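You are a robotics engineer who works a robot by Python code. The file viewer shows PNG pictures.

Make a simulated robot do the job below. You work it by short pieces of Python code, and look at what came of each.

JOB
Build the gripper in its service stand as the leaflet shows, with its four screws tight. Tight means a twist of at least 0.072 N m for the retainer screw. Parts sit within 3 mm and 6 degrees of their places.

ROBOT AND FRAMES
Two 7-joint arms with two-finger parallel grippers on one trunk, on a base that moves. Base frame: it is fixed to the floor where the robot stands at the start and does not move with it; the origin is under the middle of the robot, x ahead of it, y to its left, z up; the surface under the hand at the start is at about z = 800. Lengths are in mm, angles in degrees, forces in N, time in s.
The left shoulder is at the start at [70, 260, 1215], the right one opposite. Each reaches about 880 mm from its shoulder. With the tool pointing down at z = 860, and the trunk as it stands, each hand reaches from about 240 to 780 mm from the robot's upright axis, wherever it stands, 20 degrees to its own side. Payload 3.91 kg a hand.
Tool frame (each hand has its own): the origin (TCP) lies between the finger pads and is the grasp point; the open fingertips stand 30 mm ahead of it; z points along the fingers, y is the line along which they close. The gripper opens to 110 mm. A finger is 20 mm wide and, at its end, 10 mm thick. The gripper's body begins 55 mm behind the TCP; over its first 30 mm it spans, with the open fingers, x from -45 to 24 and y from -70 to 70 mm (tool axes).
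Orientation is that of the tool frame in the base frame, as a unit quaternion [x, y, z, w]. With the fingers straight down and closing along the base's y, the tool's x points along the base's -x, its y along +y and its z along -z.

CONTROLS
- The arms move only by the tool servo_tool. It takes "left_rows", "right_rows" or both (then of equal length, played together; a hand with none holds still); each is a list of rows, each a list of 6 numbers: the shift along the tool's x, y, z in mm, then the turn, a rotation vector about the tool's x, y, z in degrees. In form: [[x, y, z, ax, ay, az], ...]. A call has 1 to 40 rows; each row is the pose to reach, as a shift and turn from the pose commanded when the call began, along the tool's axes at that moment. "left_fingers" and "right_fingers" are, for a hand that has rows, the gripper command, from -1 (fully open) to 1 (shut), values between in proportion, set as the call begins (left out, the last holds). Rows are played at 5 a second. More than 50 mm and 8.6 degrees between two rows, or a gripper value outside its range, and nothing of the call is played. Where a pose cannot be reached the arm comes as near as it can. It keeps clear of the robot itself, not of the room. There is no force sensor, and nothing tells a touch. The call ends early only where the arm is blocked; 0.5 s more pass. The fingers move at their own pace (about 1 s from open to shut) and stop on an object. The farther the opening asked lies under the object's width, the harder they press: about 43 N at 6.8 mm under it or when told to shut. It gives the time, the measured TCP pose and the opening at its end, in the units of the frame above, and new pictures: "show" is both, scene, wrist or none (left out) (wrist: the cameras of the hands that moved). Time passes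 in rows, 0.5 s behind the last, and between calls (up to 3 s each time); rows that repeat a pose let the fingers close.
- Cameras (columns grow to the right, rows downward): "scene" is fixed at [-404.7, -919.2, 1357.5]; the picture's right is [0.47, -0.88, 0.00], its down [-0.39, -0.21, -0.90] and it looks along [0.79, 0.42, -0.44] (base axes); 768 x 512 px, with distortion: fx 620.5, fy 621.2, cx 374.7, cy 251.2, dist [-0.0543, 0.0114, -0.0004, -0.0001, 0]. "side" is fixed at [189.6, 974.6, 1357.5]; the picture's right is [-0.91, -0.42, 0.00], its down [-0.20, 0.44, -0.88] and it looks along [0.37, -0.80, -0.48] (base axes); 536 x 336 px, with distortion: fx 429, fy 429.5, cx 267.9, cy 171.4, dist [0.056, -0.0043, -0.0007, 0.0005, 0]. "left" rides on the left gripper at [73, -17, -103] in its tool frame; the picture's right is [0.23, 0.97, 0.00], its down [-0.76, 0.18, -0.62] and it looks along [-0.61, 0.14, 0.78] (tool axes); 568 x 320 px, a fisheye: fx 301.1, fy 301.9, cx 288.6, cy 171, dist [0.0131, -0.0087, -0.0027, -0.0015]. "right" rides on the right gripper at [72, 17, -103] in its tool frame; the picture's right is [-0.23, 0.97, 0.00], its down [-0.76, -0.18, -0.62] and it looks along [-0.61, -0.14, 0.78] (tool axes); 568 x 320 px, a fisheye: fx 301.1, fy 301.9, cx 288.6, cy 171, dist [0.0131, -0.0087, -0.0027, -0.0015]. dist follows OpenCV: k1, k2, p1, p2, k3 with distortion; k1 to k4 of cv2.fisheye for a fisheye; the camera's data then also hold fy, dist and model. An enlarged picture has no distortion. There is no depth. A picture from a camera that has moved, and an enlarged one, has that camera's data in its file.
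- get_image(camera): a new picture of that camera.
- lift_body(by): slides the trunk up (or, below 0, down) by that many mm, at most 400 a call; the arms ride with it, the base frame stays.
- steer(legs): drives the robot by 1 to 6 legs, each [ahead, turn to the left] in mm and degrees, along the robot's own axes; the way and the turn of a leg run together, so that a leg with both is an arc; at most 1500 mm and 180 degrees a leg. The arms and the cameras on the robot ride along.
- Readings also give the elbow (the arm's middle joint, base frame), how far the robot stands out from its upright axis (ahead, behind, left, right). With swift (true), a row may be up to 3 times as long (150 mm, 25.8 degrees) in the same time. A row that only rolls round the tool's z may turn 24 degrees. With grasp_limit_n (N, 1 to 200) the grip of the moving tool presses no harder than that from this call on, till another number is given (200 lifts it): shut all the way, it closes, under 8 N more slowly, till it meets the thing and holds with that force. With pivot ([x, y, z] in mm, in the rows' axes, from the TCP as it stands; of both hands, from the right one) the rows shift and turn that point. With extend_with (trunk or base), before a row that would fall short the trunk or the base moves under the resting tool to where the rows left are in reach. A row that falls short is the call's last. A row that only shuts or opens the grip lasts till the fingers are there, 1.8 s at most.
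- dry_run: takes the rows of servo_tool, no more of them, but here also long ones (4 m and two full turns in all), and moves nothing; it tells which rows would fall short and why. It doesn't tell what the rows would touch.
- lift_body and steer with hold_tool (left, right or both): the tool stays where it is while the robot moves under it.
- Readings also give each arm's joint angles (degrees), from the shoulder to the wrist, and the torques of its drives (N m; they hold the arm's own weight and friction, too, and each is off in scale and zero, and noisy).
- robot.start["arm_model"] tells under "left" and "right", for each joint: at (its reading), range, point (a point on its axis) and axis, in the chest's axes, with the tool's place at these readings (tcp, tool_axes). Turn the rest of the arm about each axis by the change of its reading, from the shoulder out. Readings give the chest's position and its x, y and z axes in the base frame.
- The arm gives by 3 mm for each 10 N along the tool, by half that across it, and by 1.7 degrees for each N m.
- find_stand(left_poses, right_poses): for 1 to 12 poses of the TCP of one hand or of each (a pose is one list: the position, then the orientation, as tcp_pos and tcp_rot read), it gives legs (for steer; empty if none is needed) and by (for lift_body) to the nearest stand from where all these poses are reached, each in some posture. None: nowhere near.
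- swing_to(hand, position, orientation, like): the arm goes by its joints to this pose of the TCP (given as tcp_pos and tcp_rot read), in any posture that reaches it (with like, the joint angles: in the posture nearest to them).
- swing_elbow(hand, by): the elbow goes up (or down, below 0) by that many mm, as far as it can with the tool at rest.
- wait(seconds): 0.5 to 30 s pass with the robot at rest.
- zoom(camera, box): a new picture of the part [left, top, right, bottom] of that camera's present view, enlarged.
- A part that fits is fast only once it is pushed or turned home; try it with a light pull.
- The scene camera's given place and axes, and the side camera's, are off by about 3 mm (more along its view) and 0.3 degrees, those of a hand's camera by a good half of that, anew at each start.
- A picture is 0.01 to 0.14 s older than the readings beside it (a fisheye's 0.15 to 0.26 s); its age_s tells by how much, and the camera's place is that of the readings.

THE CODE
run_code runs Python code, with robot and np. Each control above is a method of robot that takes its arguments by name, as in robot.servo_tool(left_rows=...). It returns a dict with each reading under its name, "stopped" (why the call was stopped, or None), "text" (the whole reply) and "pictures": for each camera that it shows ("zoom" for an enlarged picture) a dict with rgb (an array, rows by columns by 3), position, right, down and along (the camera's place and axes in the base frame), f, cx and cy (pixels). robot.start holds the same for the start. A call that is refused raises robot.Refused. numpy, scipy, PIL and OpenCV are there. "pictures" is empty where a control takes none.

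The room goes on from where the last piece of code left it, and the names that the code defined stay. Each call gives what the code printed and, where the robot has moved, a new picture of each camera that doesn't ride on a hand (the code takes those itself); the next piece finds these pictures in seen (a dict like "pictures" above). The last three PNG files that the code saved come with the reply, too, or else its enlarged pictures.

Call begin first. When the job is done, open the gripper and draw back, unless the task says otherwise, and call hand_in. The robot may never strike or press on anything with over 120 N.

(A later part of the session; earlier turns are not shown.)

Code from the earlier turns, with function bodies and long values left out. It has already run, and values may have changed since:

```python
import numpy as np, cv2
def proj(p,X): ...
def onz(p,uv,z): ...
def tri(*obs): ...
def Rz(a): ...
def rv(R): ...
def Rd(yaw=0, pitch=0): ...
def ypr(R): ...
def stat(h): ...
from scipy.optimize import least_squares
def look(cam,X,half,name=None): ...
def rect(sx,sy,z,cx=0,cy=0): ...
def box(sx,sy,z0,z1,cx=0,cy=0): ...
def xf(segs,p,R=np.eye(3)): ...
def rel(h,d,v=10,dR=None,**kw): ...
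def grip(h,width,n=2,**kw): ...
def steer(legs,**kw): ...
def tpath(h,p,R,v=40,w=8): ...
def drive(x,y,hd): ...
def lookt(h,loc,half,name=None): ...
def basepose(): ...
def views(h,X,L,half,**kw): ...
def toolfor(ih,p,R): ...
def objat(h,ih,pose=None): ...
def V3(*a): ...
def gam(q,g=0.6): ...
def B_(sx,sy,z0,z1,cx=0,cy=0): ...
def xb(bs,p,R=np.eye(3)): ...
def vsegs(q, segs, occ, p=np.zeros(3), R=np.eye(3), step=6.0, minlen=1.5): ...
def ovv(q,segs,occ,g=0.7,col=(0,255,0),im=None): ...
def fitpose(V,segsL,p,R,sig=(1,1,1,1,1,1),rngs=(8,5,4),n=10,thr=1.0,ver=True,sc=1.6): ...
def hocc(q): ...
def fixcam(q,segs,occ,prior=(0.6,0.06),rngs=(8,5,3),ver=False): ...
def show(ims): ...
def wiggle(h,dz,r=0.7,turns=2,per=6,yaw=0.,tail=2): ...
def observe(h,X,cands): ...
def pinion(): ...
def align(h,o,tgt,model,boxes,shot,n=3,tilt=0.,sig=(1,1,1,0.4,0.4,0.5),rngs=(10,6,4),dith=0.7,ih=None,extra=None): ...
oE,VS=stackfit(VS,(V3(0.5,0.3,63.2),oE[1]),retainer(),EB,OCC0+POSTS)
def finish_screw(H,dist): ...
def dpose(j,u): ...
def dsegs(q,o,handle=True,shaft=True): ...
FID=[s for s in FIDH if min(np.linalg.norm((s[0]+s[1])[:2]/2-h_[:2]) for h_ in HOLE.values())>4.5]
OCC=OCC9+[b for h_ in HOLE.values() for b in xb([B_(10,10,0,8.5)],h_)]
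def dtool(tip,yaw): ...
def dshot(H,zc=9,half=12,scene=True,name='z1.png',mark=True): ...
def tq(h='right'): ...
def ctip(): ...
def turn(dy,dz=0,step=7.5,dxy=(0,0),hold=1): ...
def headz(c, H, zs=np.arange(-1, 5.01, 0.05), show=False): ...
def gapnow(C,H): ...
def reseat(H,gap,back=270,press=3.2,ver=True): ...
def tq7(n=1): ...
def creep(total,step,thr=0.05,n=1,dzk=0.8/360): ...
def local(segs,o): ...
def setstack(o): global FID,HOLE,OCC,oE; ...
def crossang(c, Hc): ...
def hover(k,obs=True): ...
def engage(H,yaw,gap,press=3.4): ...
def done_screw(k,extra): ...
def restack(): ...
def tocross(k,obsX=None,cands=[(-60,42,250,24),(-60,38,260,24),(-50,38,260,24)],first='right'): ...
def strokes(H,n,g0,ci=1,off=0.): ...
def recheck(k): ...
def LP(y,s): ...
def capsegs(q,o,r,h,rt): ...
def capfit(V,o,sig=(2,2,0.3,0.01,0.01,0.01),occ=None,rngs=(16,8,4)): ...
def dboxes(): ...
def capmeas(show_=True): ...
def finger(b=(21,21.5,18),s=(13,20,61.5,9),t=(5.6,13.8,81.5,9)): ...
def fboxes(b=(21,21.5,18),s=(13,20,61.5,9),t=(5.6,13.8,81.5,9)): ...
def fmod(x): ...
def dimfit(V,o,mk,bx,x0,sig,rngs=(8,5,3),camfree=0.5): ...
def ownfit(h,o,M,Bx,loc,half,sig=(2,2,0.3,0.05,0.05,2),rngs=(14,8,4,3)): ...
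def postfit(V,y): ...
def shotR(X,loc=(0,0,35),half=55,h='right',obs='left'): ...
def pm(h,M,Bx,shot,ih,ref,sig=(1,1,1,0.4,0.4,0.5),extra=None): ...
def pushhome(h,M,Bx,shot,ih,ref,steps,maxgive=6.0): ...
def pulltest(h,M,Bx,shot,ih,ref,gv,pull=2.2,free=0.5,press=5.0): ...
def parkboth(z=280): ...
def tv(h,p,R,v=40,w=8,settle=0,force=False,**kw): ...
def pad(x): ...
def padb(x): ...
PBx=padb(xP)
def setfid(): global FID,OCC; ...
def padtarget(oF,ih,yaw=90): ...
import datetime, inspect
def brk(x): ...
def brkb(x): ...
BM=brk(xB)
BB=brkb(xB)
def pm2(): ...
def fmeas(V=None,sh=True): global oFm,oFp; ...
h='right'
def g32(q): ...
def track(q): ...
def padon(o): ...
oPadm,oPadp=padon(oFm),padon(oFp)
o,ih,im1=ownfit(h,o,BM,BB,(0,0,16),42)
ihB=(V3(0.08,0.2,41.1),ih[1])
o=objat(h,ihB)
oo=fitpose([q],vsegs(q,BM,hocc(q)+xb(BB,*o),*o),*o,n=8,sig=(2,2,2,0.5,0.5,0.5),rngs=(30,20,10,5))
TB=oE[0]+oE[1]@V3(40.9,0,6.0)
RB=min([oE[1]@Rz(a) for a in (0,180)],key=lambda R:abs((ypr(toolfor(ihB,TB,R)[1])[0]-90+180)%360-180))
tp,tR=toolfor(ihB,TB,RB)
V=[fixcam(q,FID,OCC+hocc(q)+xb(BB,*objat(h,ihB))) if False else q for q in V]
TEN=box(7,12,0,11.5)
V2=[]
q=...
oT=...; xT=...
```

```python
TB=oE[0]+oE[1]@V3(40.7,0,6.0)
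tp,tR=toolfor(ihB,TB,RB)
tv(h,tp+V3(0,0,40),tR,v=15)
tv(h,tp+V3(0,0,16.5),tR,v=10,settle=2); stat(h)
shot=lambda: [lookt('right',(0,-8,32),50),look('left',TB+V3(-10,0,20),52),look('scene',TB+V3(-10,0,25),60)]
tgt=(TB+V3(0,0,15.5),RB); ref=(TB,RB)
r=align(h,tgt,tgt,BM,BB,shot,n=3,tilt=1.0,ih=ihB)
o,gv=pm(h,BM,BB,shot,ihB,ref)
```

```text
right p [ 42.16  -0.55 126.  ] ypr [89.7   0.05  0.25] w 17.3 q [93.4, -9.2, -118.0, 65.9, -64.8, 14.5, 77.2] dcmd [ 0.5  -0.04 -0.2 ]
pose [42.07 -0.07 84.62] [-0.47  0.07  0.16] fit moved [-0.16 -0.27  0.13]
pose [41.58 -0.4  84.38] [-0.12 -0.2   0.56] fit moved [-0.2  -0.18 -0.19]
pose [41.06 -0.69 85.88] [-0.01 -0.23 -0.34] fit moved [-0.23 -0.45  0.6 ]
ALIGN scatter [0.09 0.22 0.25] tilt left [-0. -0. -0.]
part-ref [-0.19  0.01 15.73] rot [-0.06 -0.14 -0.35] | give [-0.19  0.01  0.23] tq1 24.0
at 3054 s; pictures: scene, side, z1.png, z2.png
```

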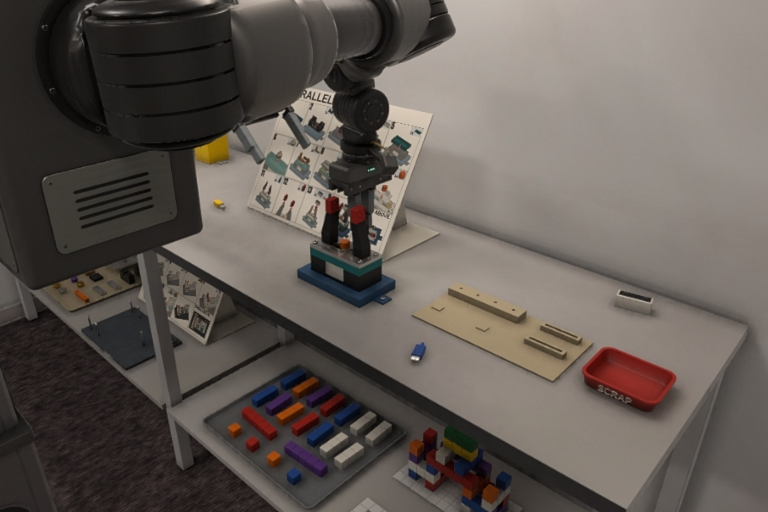

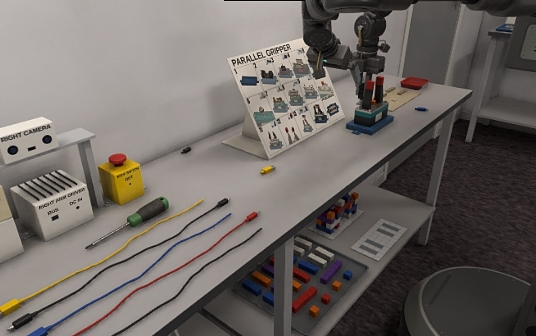

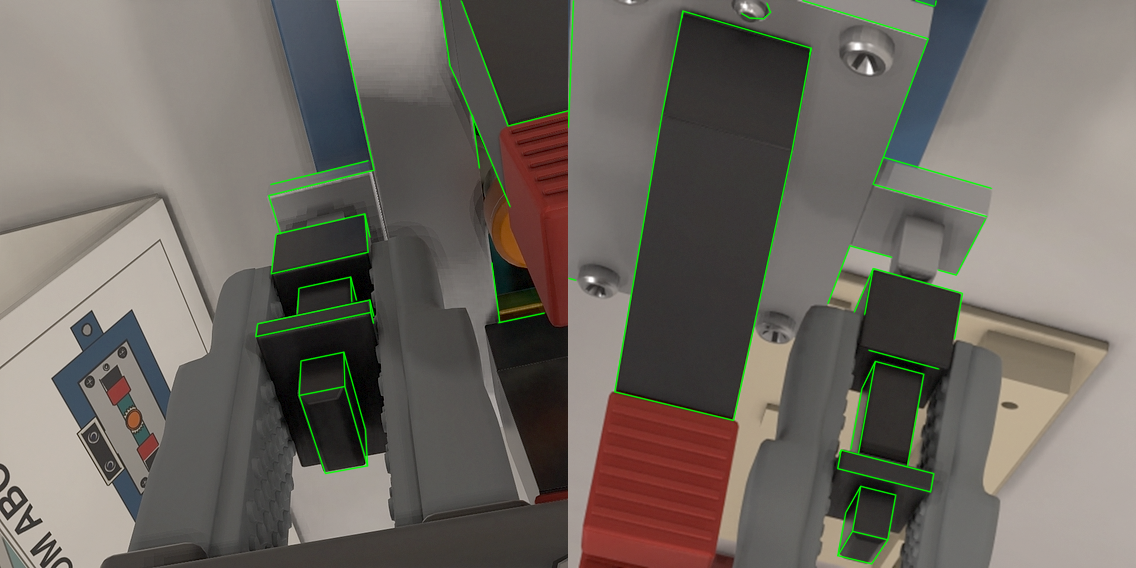

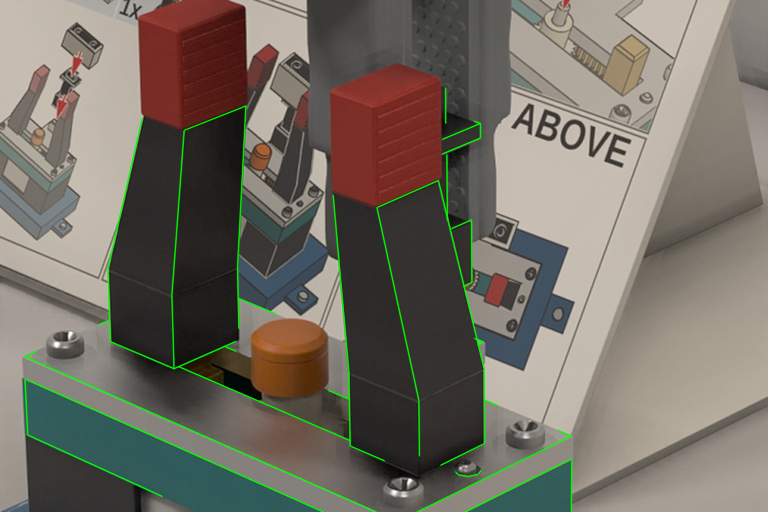

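```python
wiggle(h,8,r=0.35,turns=3)
o,gv=pm(h,BM,BB,shot,ihB,ref)
if gv[2]<1.5:
    o,gv=pushhome(h,BM,BB,shot,ihB,ref,[3,2,1.5,1.5,1.5],maxgive=1.5)
```

```text
wiggle dev [1.09 0.64 0.93] [-0.08 -0.06 -0.13]
part-ref [ 0.31 -0.32  8.2 ] rot [-0.05  0.03 -0.41] | give [ 0.31 -0.32  0.7 ] tq1 24.2
part-ref [-0.11 -0.31  6.  ] rot [-0.19 -0.04 -0.63] | give [-0.11 -0.31  1.5 ] tq1 23.5
at 3060 s; pictures: scene, side, z1.png, z2.png
```

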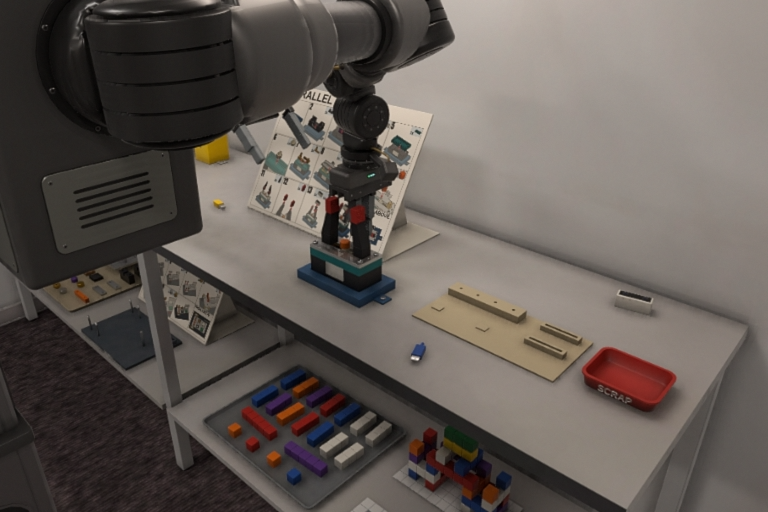

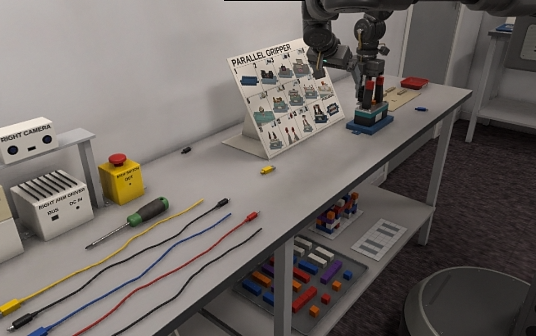

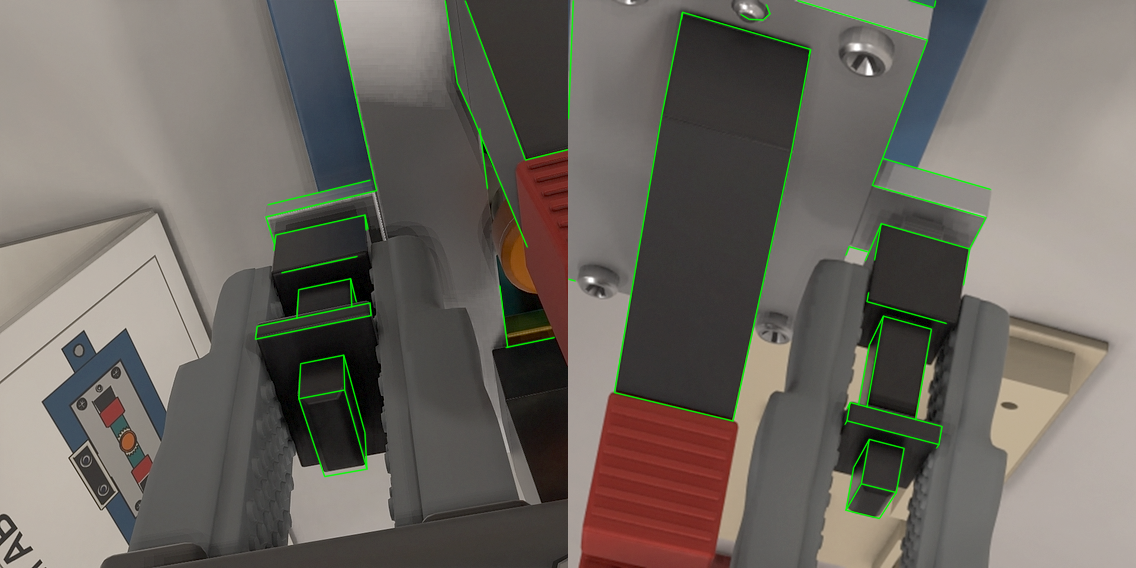

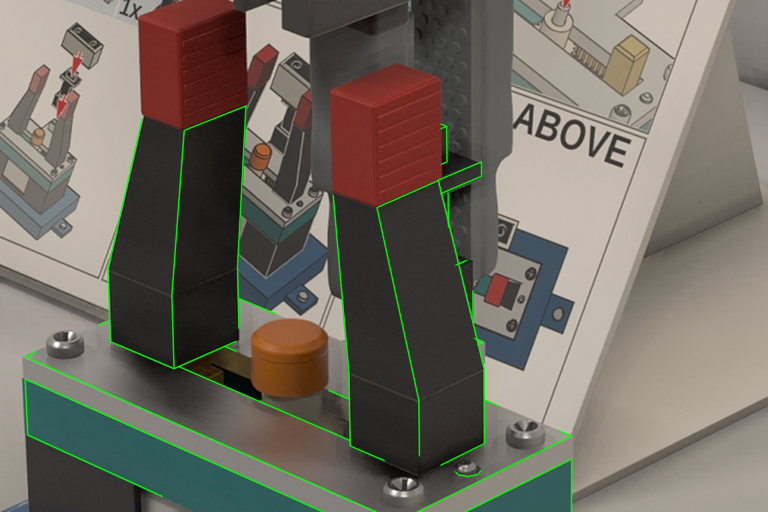

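```python
o,gv=pushhome(h,BM,BB,shot,ihB,ref,[1.5,1.5,1.5,1.5,1.5],maxgive=3.5)
```

```text
part-ref [ 0.1  -0.29  3.49] rot [-0.02 -0.06 -0.72] | give [ 0.1  -0.29  0.49] tq1 24.1
part-ref [0.29 0.09 2.15] rot [ 0.05  0.04 -0.82] | give [0.29 0.09 0.65] tq1 24.0
part-ref [0.39 0.49 1.  ] rot [ 0.22 -0.16 -0.94] | give [0.39 0.49 1.  ] tq1 24.1
part-ref [-0.04 -0.05  0.17] rot [-0.05  0.14 -0.79] | give [-0.04 -0.05  1.67] tq1 23.6
part-ref [-0.04 -0.14  0.13] rot [-0.15  0.01 -0.76] | give [-0.04 -0.14  3.13] tq1 21.8
at 3066 s; pictures: scene, side, z1.png, z2.png
```

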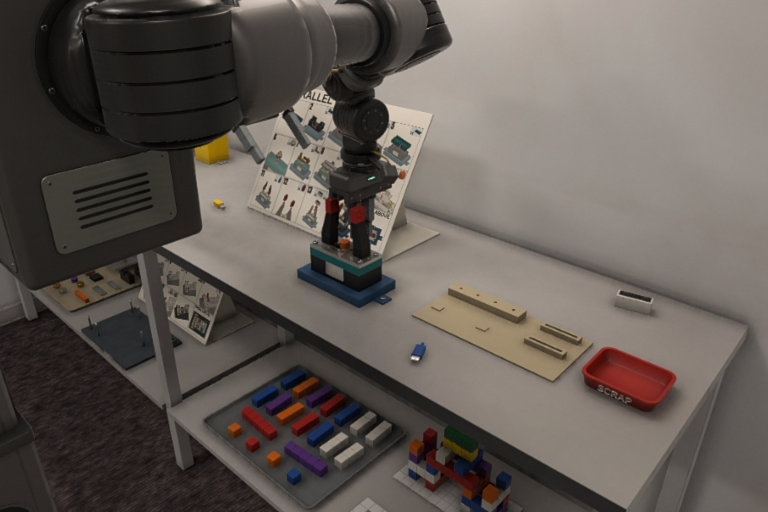

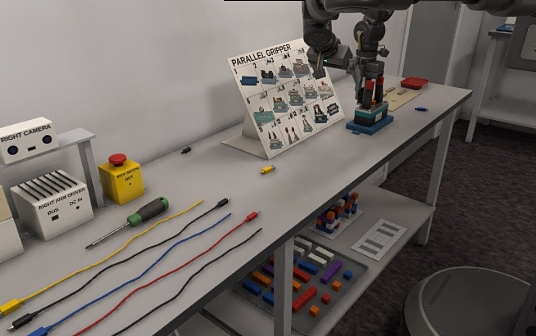

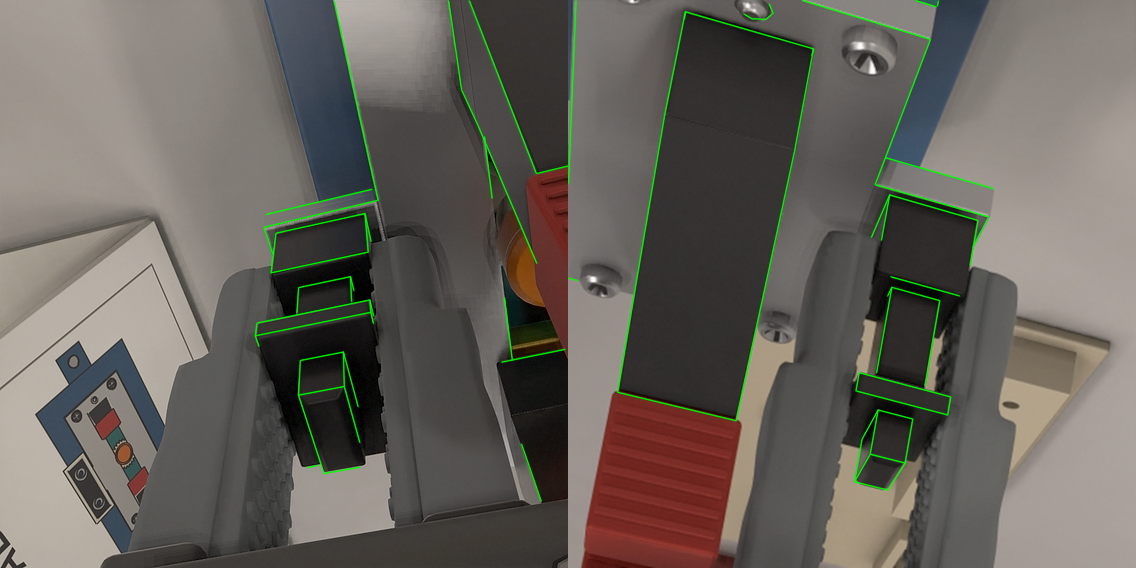

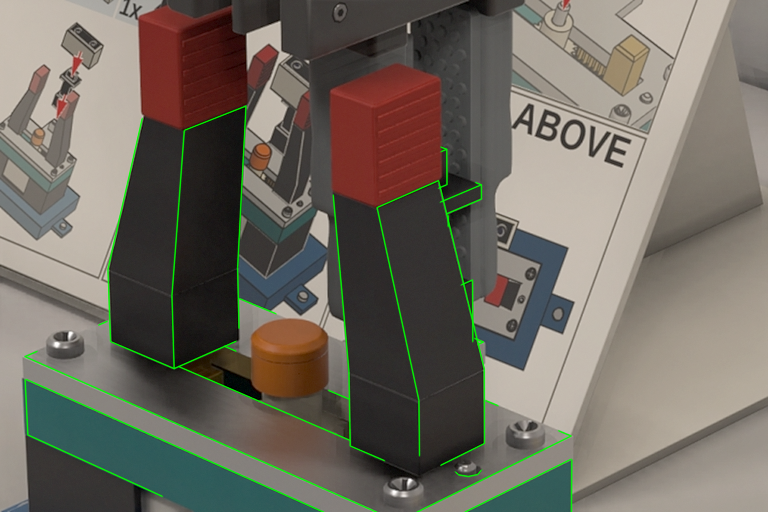

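```python
o,gv=pushhome(h,BM,BB,shot,ihB,ref,[2.3],maxgive=6)
rel(h,(0,0,gv[2]-0.7),v=1.5); o,gv=pm(h,BM,BB,shot,ihB,ref)
for k in range(3):
    rel(h,(0,0,0.8),v=1); o,gv=pm(h,BM,BB,shot,ihB,ref)
```

```text
part-ref [-0.02 -0.08  0.13] rot [-0.06  0.04 -0.72] | give [-0.02 -0.08  5.43] tq1 19.4
part-ref [-0.06 -0.15  0.18] rot [-0.13  0.1  -0.82] | give [-0.06 -0.15  0.75] tq1 23.9
part-ref [-0.05 -0.12  0.13] rot [-0.12  0.1  -0.8 ] | give [-0.05 -0.12 -0.11] tq1 25.2
part-ref [-0.06 -0.1   0.15] rot [-0.09  0.14 -0.8 ] | give [-0.06 -0.1  -0.88] tq1 25.5
part-ref [ 0.08 -0.03  0.21] rot [-0.09  0.02 -0.65] | give [ 0.08 -0.03 -1.63] tq1 26.9
at 3072 s; pictures: scene, side, z1.png, z2.png
```

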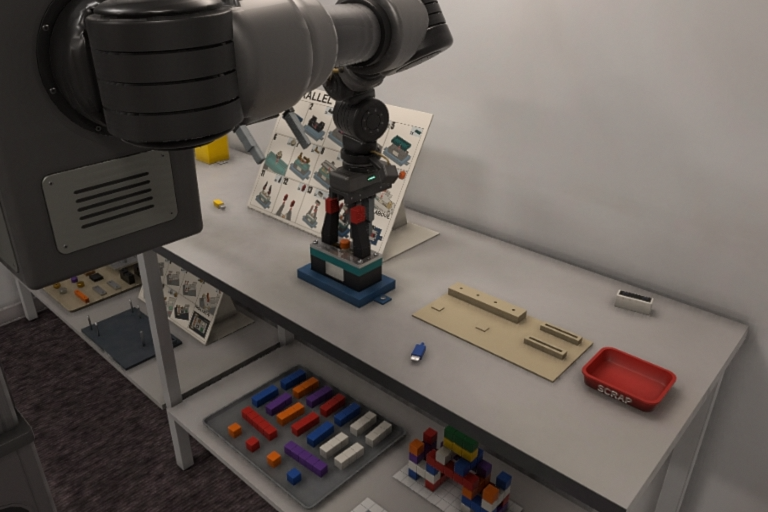

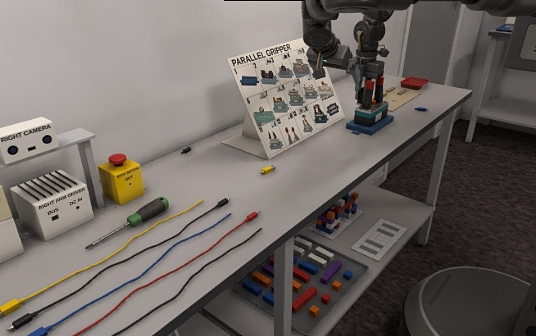

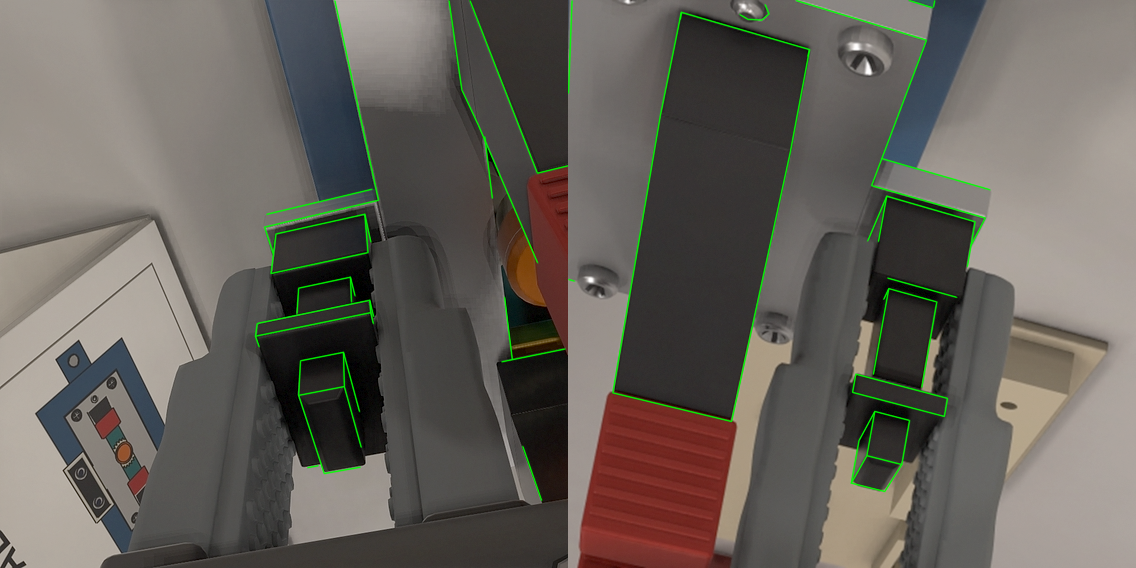

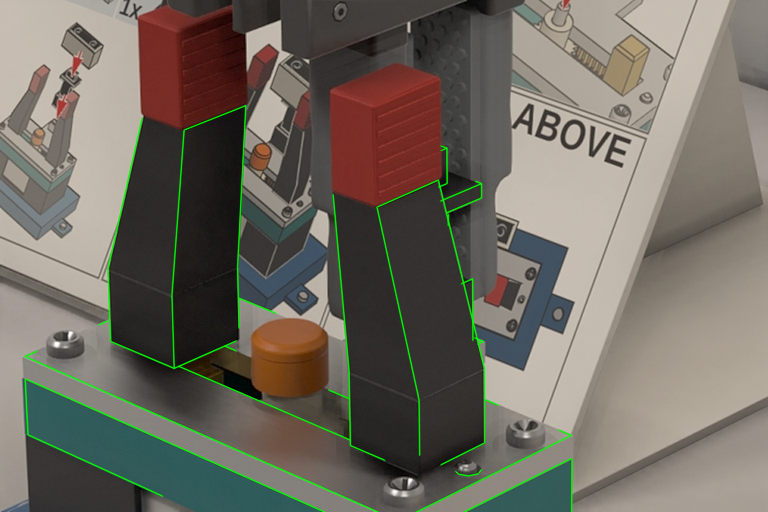

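```python
rel(h,(0,0,-2.3),v=1.5); o,gv=pm(h,BM,BB,shot,ihB,ref); oBk=o
grip(h,27,5)
rel(h,(0,0,20),v=8); rel(h,(0,0,40),v=15); rel(h,(0,-5,50),v=30); stat(h)
X=TB+V3(-15,0,35)
V=[look('right',X,60),look('left',X,65),look('scene',X,80)]
show([ovv(q,FID+xf(BM,*oBk),OCC+xb(BB,*oBk),0.6) for q in V])
```

```text
part-ref [-0.08 -0.02  0.14] rot [-0.09  0.15 -0.84] | give [-0.08 -0.02  0.6 ] tq1 24.2
right p [ 42.56  -5.2  220.1 ] ypr [89.54  0.18 -0.14] w 27.2 q [103.5, -6.3, -112.7, 72.5, -70.3, 19.9, 79.6] dcmd [1.35 1.16 0.3 ]
at 3079 s; pictures: scene, side, z1.png, z2.png
```

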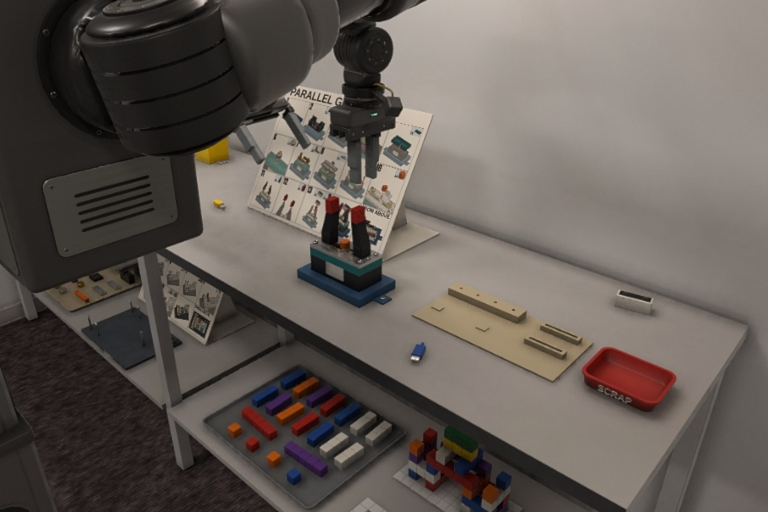

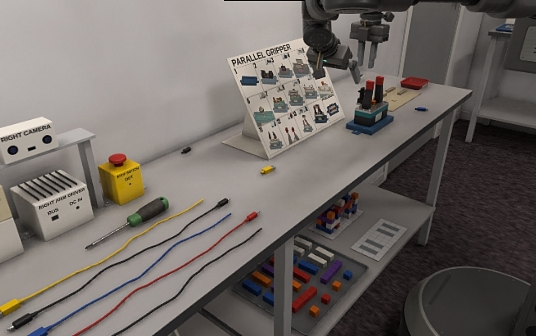

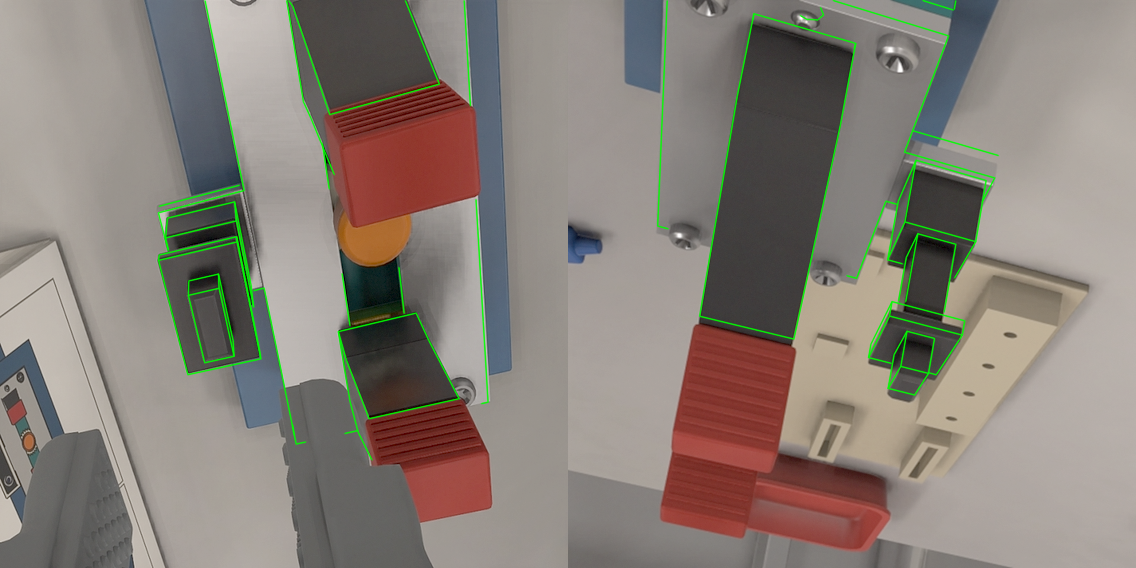

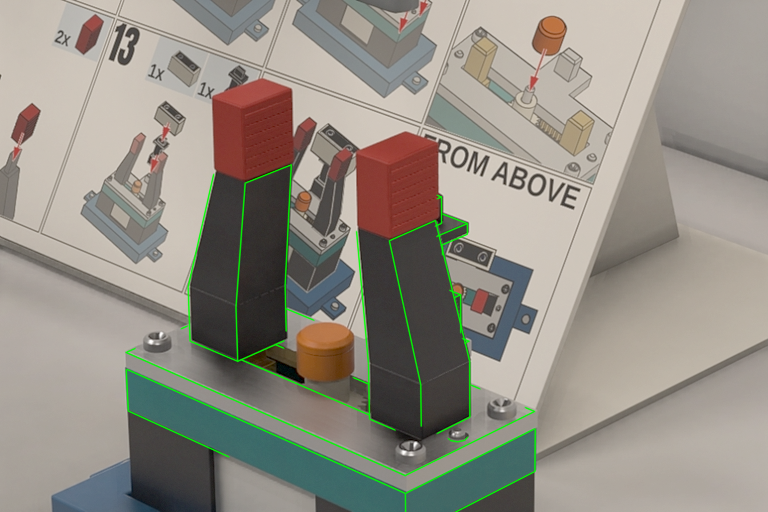

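```python
EXTRA=xb(PBx,*oPadm)+xb(PBx,*oPadp)+xb(BB,*oBk); setfid()
tv(h,V3(42,-40,250),Rd(90,5),width=70)
XC=V3(280,-423,12)
V=views('right',XC,[(20,30,330,22),(-0+60,25,330,22)],55)
V.append(look('scene',XC,55))
show([gam(q['rgb'],0.8) for q in V]); stat(h)
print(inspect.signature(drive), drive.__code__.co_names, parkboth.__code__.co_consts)
```

```text
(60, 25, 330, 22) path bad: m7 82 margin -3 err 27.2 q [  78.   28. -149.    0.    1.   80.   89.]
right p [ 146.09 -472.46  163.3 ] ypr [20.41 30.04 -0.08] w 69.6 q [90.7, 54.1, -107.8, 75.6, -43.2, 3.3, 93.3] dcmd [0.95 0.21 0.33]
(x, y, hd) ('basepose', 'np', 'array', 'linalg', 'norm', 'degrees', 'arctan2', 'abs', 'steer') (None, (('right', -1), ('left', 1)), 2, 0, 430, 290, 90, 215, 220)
at 3083 s; pictures: scene, side, z1.png
```

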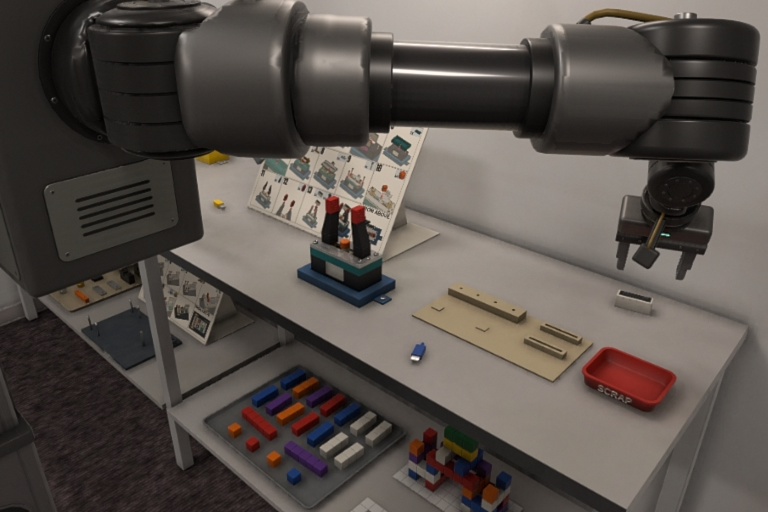

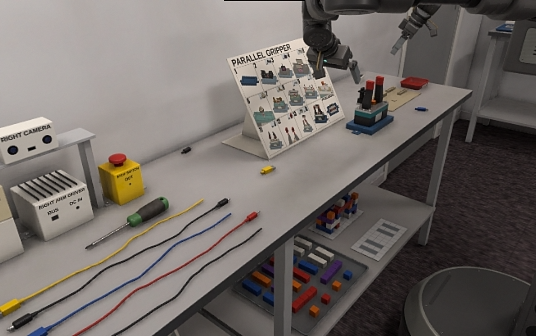

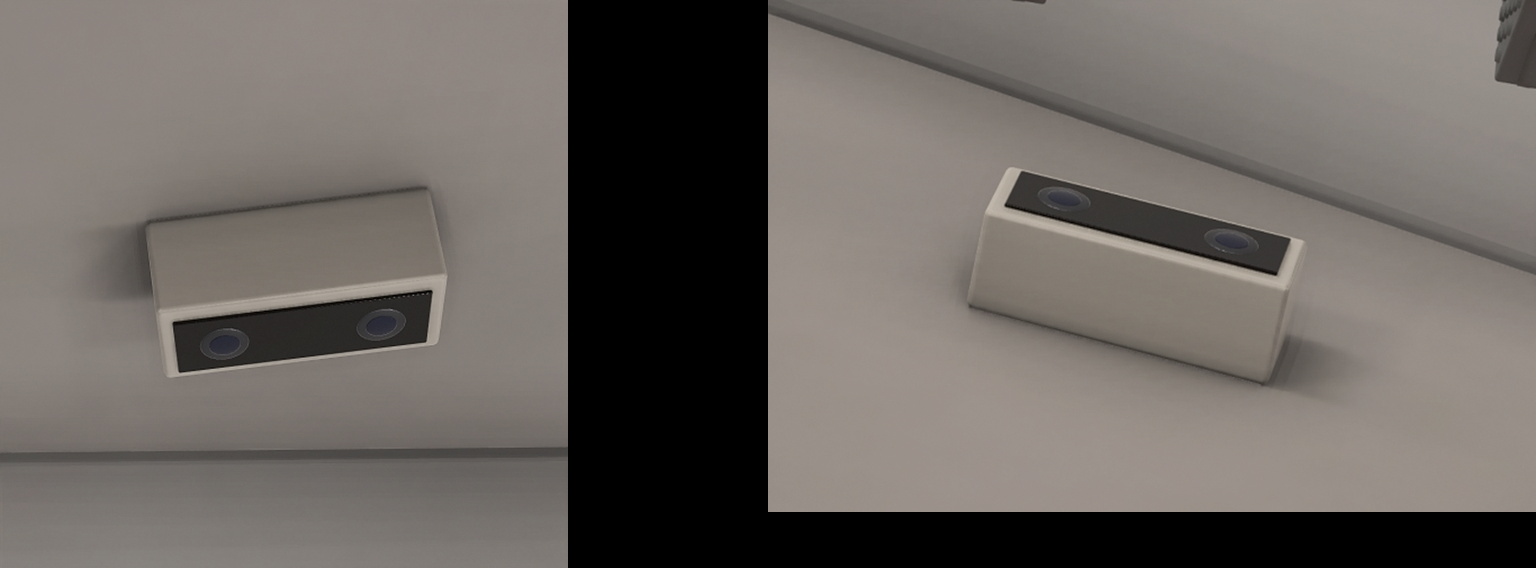

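```python
q=V[0]; s=V[1]
print('back edge',onz(q,(10,453),0),onz(q,(560,447),0),onz(s,(10,25),0),onz(s,(760,277),0))
print('bottom front',onz(q,(147,222),0),onz(q,(428,188),0),onz(s,(969-768,305),0),onz(s,(1268-768,382),0))
print(tri((q,(446,275)),(s,(987-768,211))),tri((q,(159,310)),(s,(1285-768,288))),tri((q,(166,377)),(s,(1306-768,243))),tri((q,(438,343)),(s,(1011-768,168))))
w=[look('right',V3(340,-423,0),170),robot.get_image(camera='right')['pictures']['right']]
show([gam(w[0]['rgb'],0.8),gam(w[1]['rgb'],0.8),gam(look('scene',V3(300,-600,-50),260)['rgb'],0.8)])
```

```text
back edge [ 350.67 -476.63    0.  ] [ 350.19 -332.25    0.  ] [ 343.64 -315.88    0.  ] [ 345.58 -477.94    0.  ]
bottom front [ 269.78 -450.91   -0.  ] [ 258.59 -394.85    0.  ] [ 256.36 -397.72    0.  ] [ 268.54 -453.8     0.  ]
(array([ 259.83, -395.34,   20.54]), [1.03, 1.03]) (array([ 276.84, -449.95,   16.54]), [0.69, 0.69]) (array([ 302.53, -445.18,   13.68]), [0.63, 0.63]) (array([ 280.83, -391.19,   20.36]), [1.39, 1.39])
at 3083 s; pictures: z1.png, z2.png
```

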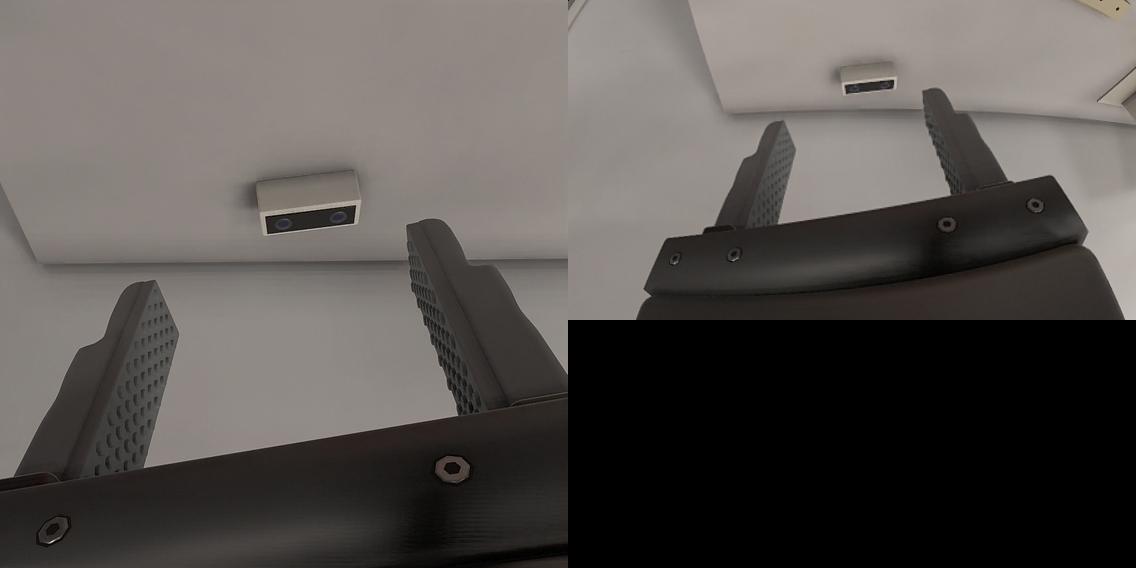

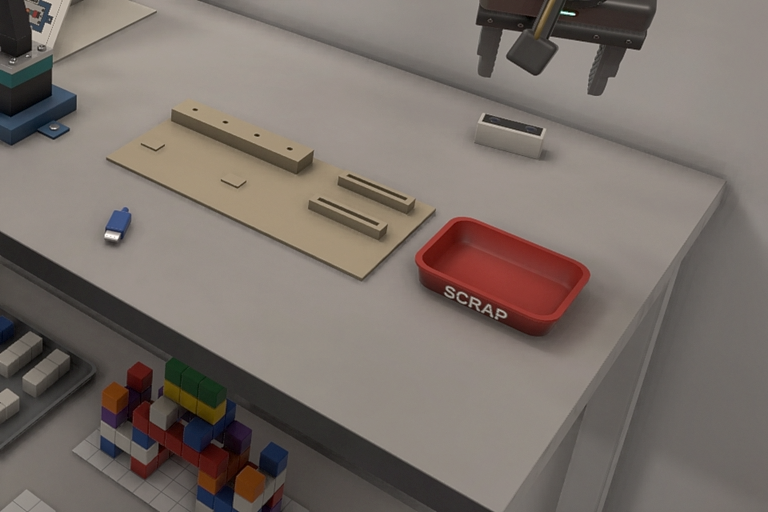

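```python
print(basepose())
tv('right',V3(-90,-420,300),Rd(40,15))
tv('left',V3(-100,290,310),Rd(-70,20))
print('place check from B:')
for pitch in (12,18):
    print(pitch,tpath('right',V3(36,0,200),Rd(0,pitch),40,8)[:4])
steer([[0,30]]); print(basepose()); stat('right'); stat('left')
for pitch in (10,15,20):
    print(pitch,tpath('right',V3(270,-422,36),Rd(11,pitch),40,8)[:4])
```

```text
[-510.83   -9.14   -0.48]
place check from B:
12 (np.float64(1.1070960699859995), np.float64(8.18716267750932), np.float64(7.347158729803172e-13), array([ 113.4 ,  -10.78, -130.45,   88.13,  -47.56,   12.42, -170.89]))
18 (np.float64(5.0478713932388075), np.float64(8.27845797858565), np.float64(5.735721627558455e-13), array([ 114.61,  -11.64, -131.34,   92.45,  -46.98,    4.75, -166.95]))
base [-515.77   -8.07   29.42]
[-515.77   -8.07   29.42]
right p [  56.46 -156.27  298.4 ] ypr [69.86 15.17  0.  ] w 69.6 q [123.5, 71.4, -111.4, 126.4, -77.5, 10.8, 105.6] dcmd [0. 0. 0.]
left p [-306.81  452.58  309.6 ] ypr [-40.12  19.88   0.21] w 109.4 q [120.8, 63.6, -107.5, 134.2, -67.5, 15.7, 95.2] dcmd [0. 0. 0.]
10 (np.float64(68.5495885938164), np.float64(7.446768954492796), np.float64(5.885644434369928e-13), array([  75.56,   59.45, -120.33,   37.86,  -43.79,   25.31,  102.39]))
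15 (np.float64(67.00996867524009), np.float64(7.734827278121273), np.float64(5.639028268088149e-13), array([  75.96,   64.74, -118.16,   47.53,  -38.23,   18.08,  104.99]))
20 (np.float64(64.9319712419653), np.float64(8.025463930917326), np.float64(4.0761115797451954e-13), array([  75.56,   68.64, -117.59,   54.5 ,  -31.97,   12.8 ,  107.07]))
at 3090 s; pictures: scene, side
```

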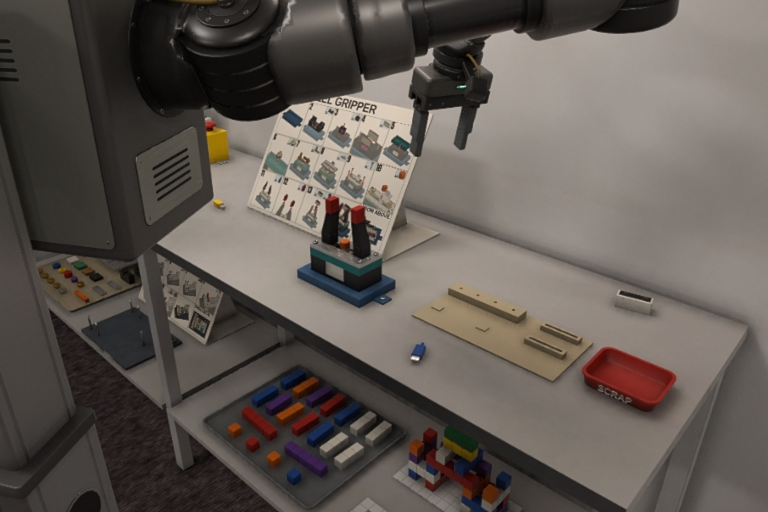

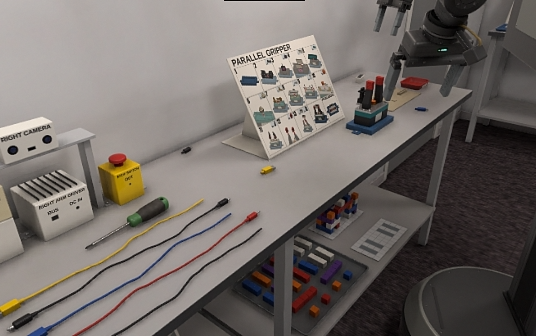

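```python
XC=V3(275,-421,12)
V=views('right',XC,[(50,22,300,22),(-15,25,300,22),(11,15,270,20)],50,width=80)
stat(h)
def cmod(x): return box(x[0],x[1],0,x[2])+rect(x[3],x[4],x[2]+0.5)
def cmodb(x): return [B_(x[0],x[1],0,x[2])]
oC,xC,pv=dimfit(V,(V3(275,-421,0),Rz(11.3)),cmod,cmodb,np.array([22,58,22,16,52.]),np.array([1,1,2,1,1.]),rngs=(20,12,6,4,3))
show([ovv(q,xf(cmod(xC),*p),xb(cmodb(xC),*p),0.9) for q,p in zip(V,pv)])
```

```text
right p [ 217.25 -430.99  151.9 ] ypr [11.03 14.73 -0.2 ] w 79.8 q [100.4, 82.4, -115.3, 74.1, -61.4, 2.3, 101.5] dcmd [-0.27  0.85 -0.13]
pose [ 271.51 -422.     -0.58] [ 0.    0.   11.32] dims [17.26 57.27 25.91 16.11 51.32]
at 3099 s; pictures: scene, side, z1.png, z2.png
```

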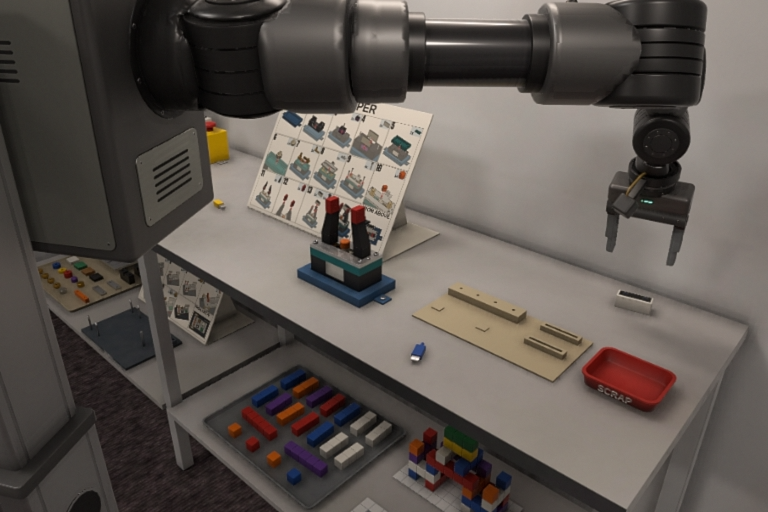

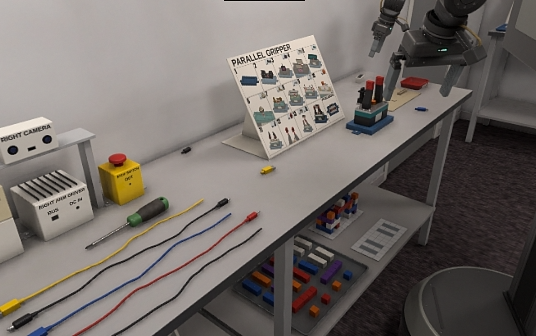

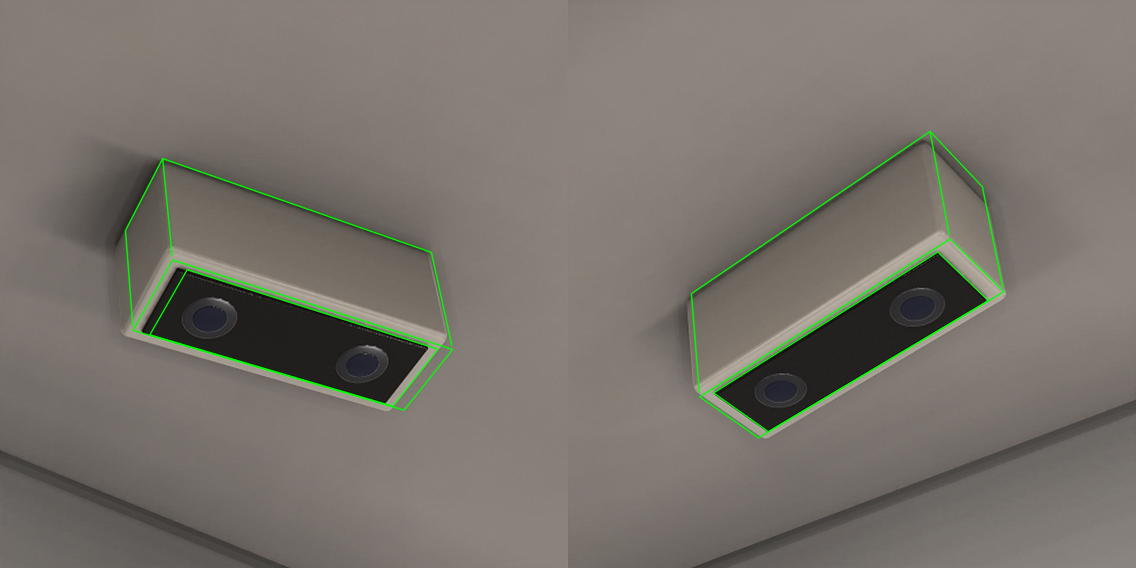

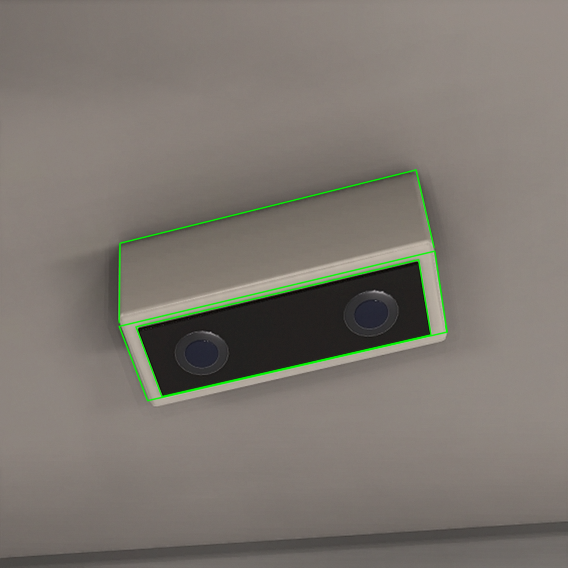

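```python
OB=[dict(k=[(178,267),(429,347),(386,402),(142,332)],t=[(171,248),(448,335),(390,412),(122,333)],b=[(163,161),(431,254)],l=[(209,317),(361,364)]),
    dict(k=[(147,393),(370,252),(419,300),(201,431)],t=[(127,387),(375,231),(439,294),(198,440)],b=[(119,300),(358,141)],l=[(212,390),(349,307)]),
    dict(k=[(138,328),(418,262),(430,335),(163,396)],t=[(119,317),(431,241),(448,338),(155,407)],b=[(120,246),(416,172)],l=[(201,352),(371,313)])]
def pts(x):
    sx,sy,hz,kx,ky,kz,ly=x; sg=[(-1,-1),(-1,1),(1,1),(1,-1)]
    return dict(k=[V3(a*kx/2,b*ky/2,kz) for a,b in sg],t=[V3(a*sx/2,b*sy/2,hz) for a,b in sg],b=[V3(a*sx/2,b*sy/2,0) for a,b in sg[:2]],l=[V3(0,-ly,kz+0.2),V3(0,ly,kz+0.2)])
def res(x):
    P=pts(x[3:10]); r=[]
    for i,(q,ob) in enumerate(zip(V,OB)):
        for k in P:
            for X,uv in zip(P[k],ob[k]): r+=list((np.array(proj(q,V3(x[0],x[1],0)+x[10+3*i:13+3*i]+Rz(x[2])@X)).ravel()-uv)/(1 if k in'kl' else 2))
    return np.r_[r,x[10:]/0.8]
s_=least_squares(res,np.r_[272,-422,11.3,22,58,23,16,52,24,16,np.zeros(9)]); print(s_.x, np.abs(s_.fun).max())
xC=s_.x[3:10]; pv=[(V3(s_.x[0],s_.x[1],0)+s_.x[10+3*i:13+3*i],Rz(s_.x[2])) for i in range(3)]
CM=box(xC[0],xC[1],0,xC[2])+rect(xC[3],xC[4],xC[5]); CB=[B_(xC[0],xC[1],0,xC[2])]
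show([ovv(q,xf(CM,*p),xb(CB,*p),0.9) for q,p in zip(V,pv)])
```

```text
[ 273.71 -422.09   11.38   21.3    57.19   22.02   15.93   51.65   23.2    15.98   -0.22   -0.31   -0.15    0.2    -0.57    0.49    0.02    0.87   -0.21] 1.4656725564362318
at 3099 s; pictures: z1.png, z2.png
```

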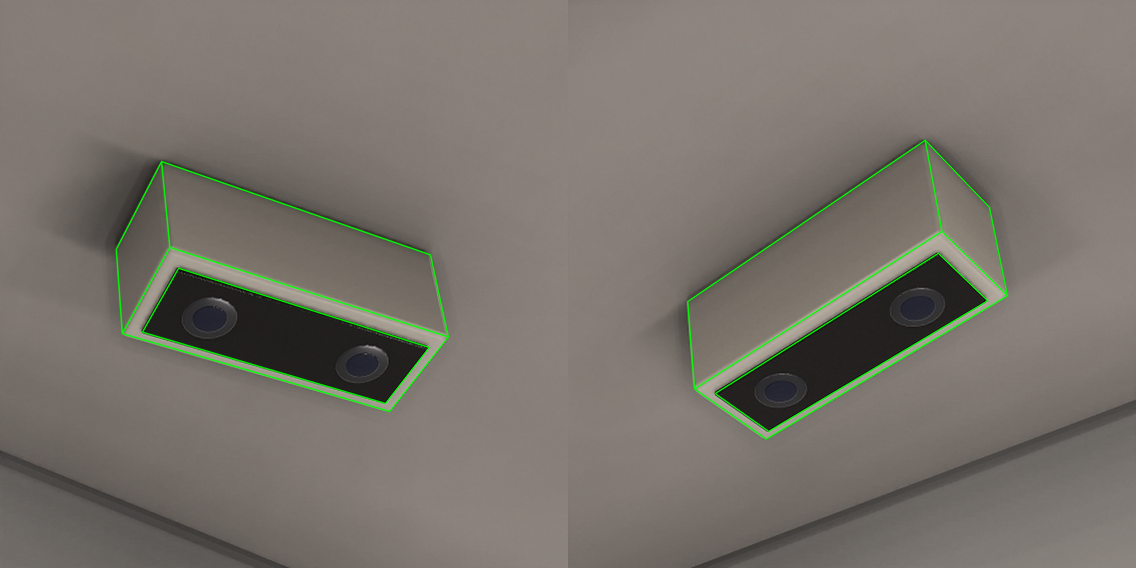

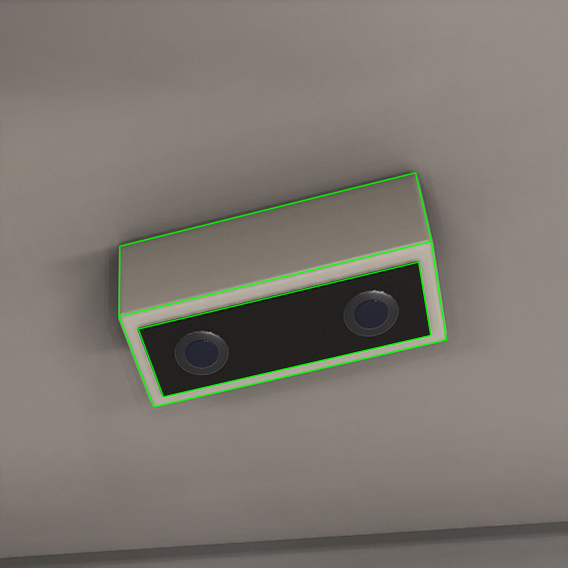

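```python
CM=rect(21.6,57.5,0.2)+[s for s in box(21.3,57.2,1,21) if abs(s[0][2]-s[1][2])>1]+rect(xC[3],xC[4],xC[5]); CB=[B_(21.3,57.2,0,22.3)]
oC=(V3(273.7,-421.6,0),Rz(11.4))
Rg=Rd(11.4,15); locC=V3(3.2,0.2,37.0)
pg=oC[0]-Rg@locC; print(pg)
tv(h,pg+V3(-8,-2,70),Rg,width=78)
tv(h,pg+V3(-4,-1,30),Rg,v=20,settle=2); stat(h)
o,ih,im=ownfit(h,oC,CM,CB,(8,0,55),52,rngs=(8,5,3))
print(o[0],rv(o[1])); show([im,gam(look('scene',V3(273,-421,40),80)['rgb'],0.8)])
```

```text
[ 267.38 -423.08   36.57]
right p [ 264.35 -423.29   66.6 ] ypr [11.58 14.95 -0.04] w 78.0 q [81.7, 69.3, -116.4, 54.4, -44.4, 13.8, 102.2] dcmd [0.97 0.79 0.03]
fit d [-0.2  -0.01  0.27  0.01 -0.02  0.04] n 112 med 0.45 inl 0.97
in hand [ 7.22  0.33 66.9 ] rot [-0.11 14.77  0.17]
[ 274.13 -421.9     0.88] [ 0.01 -0.03 11.31]
at 3103 s; pictures: scene, side, z1.png
```

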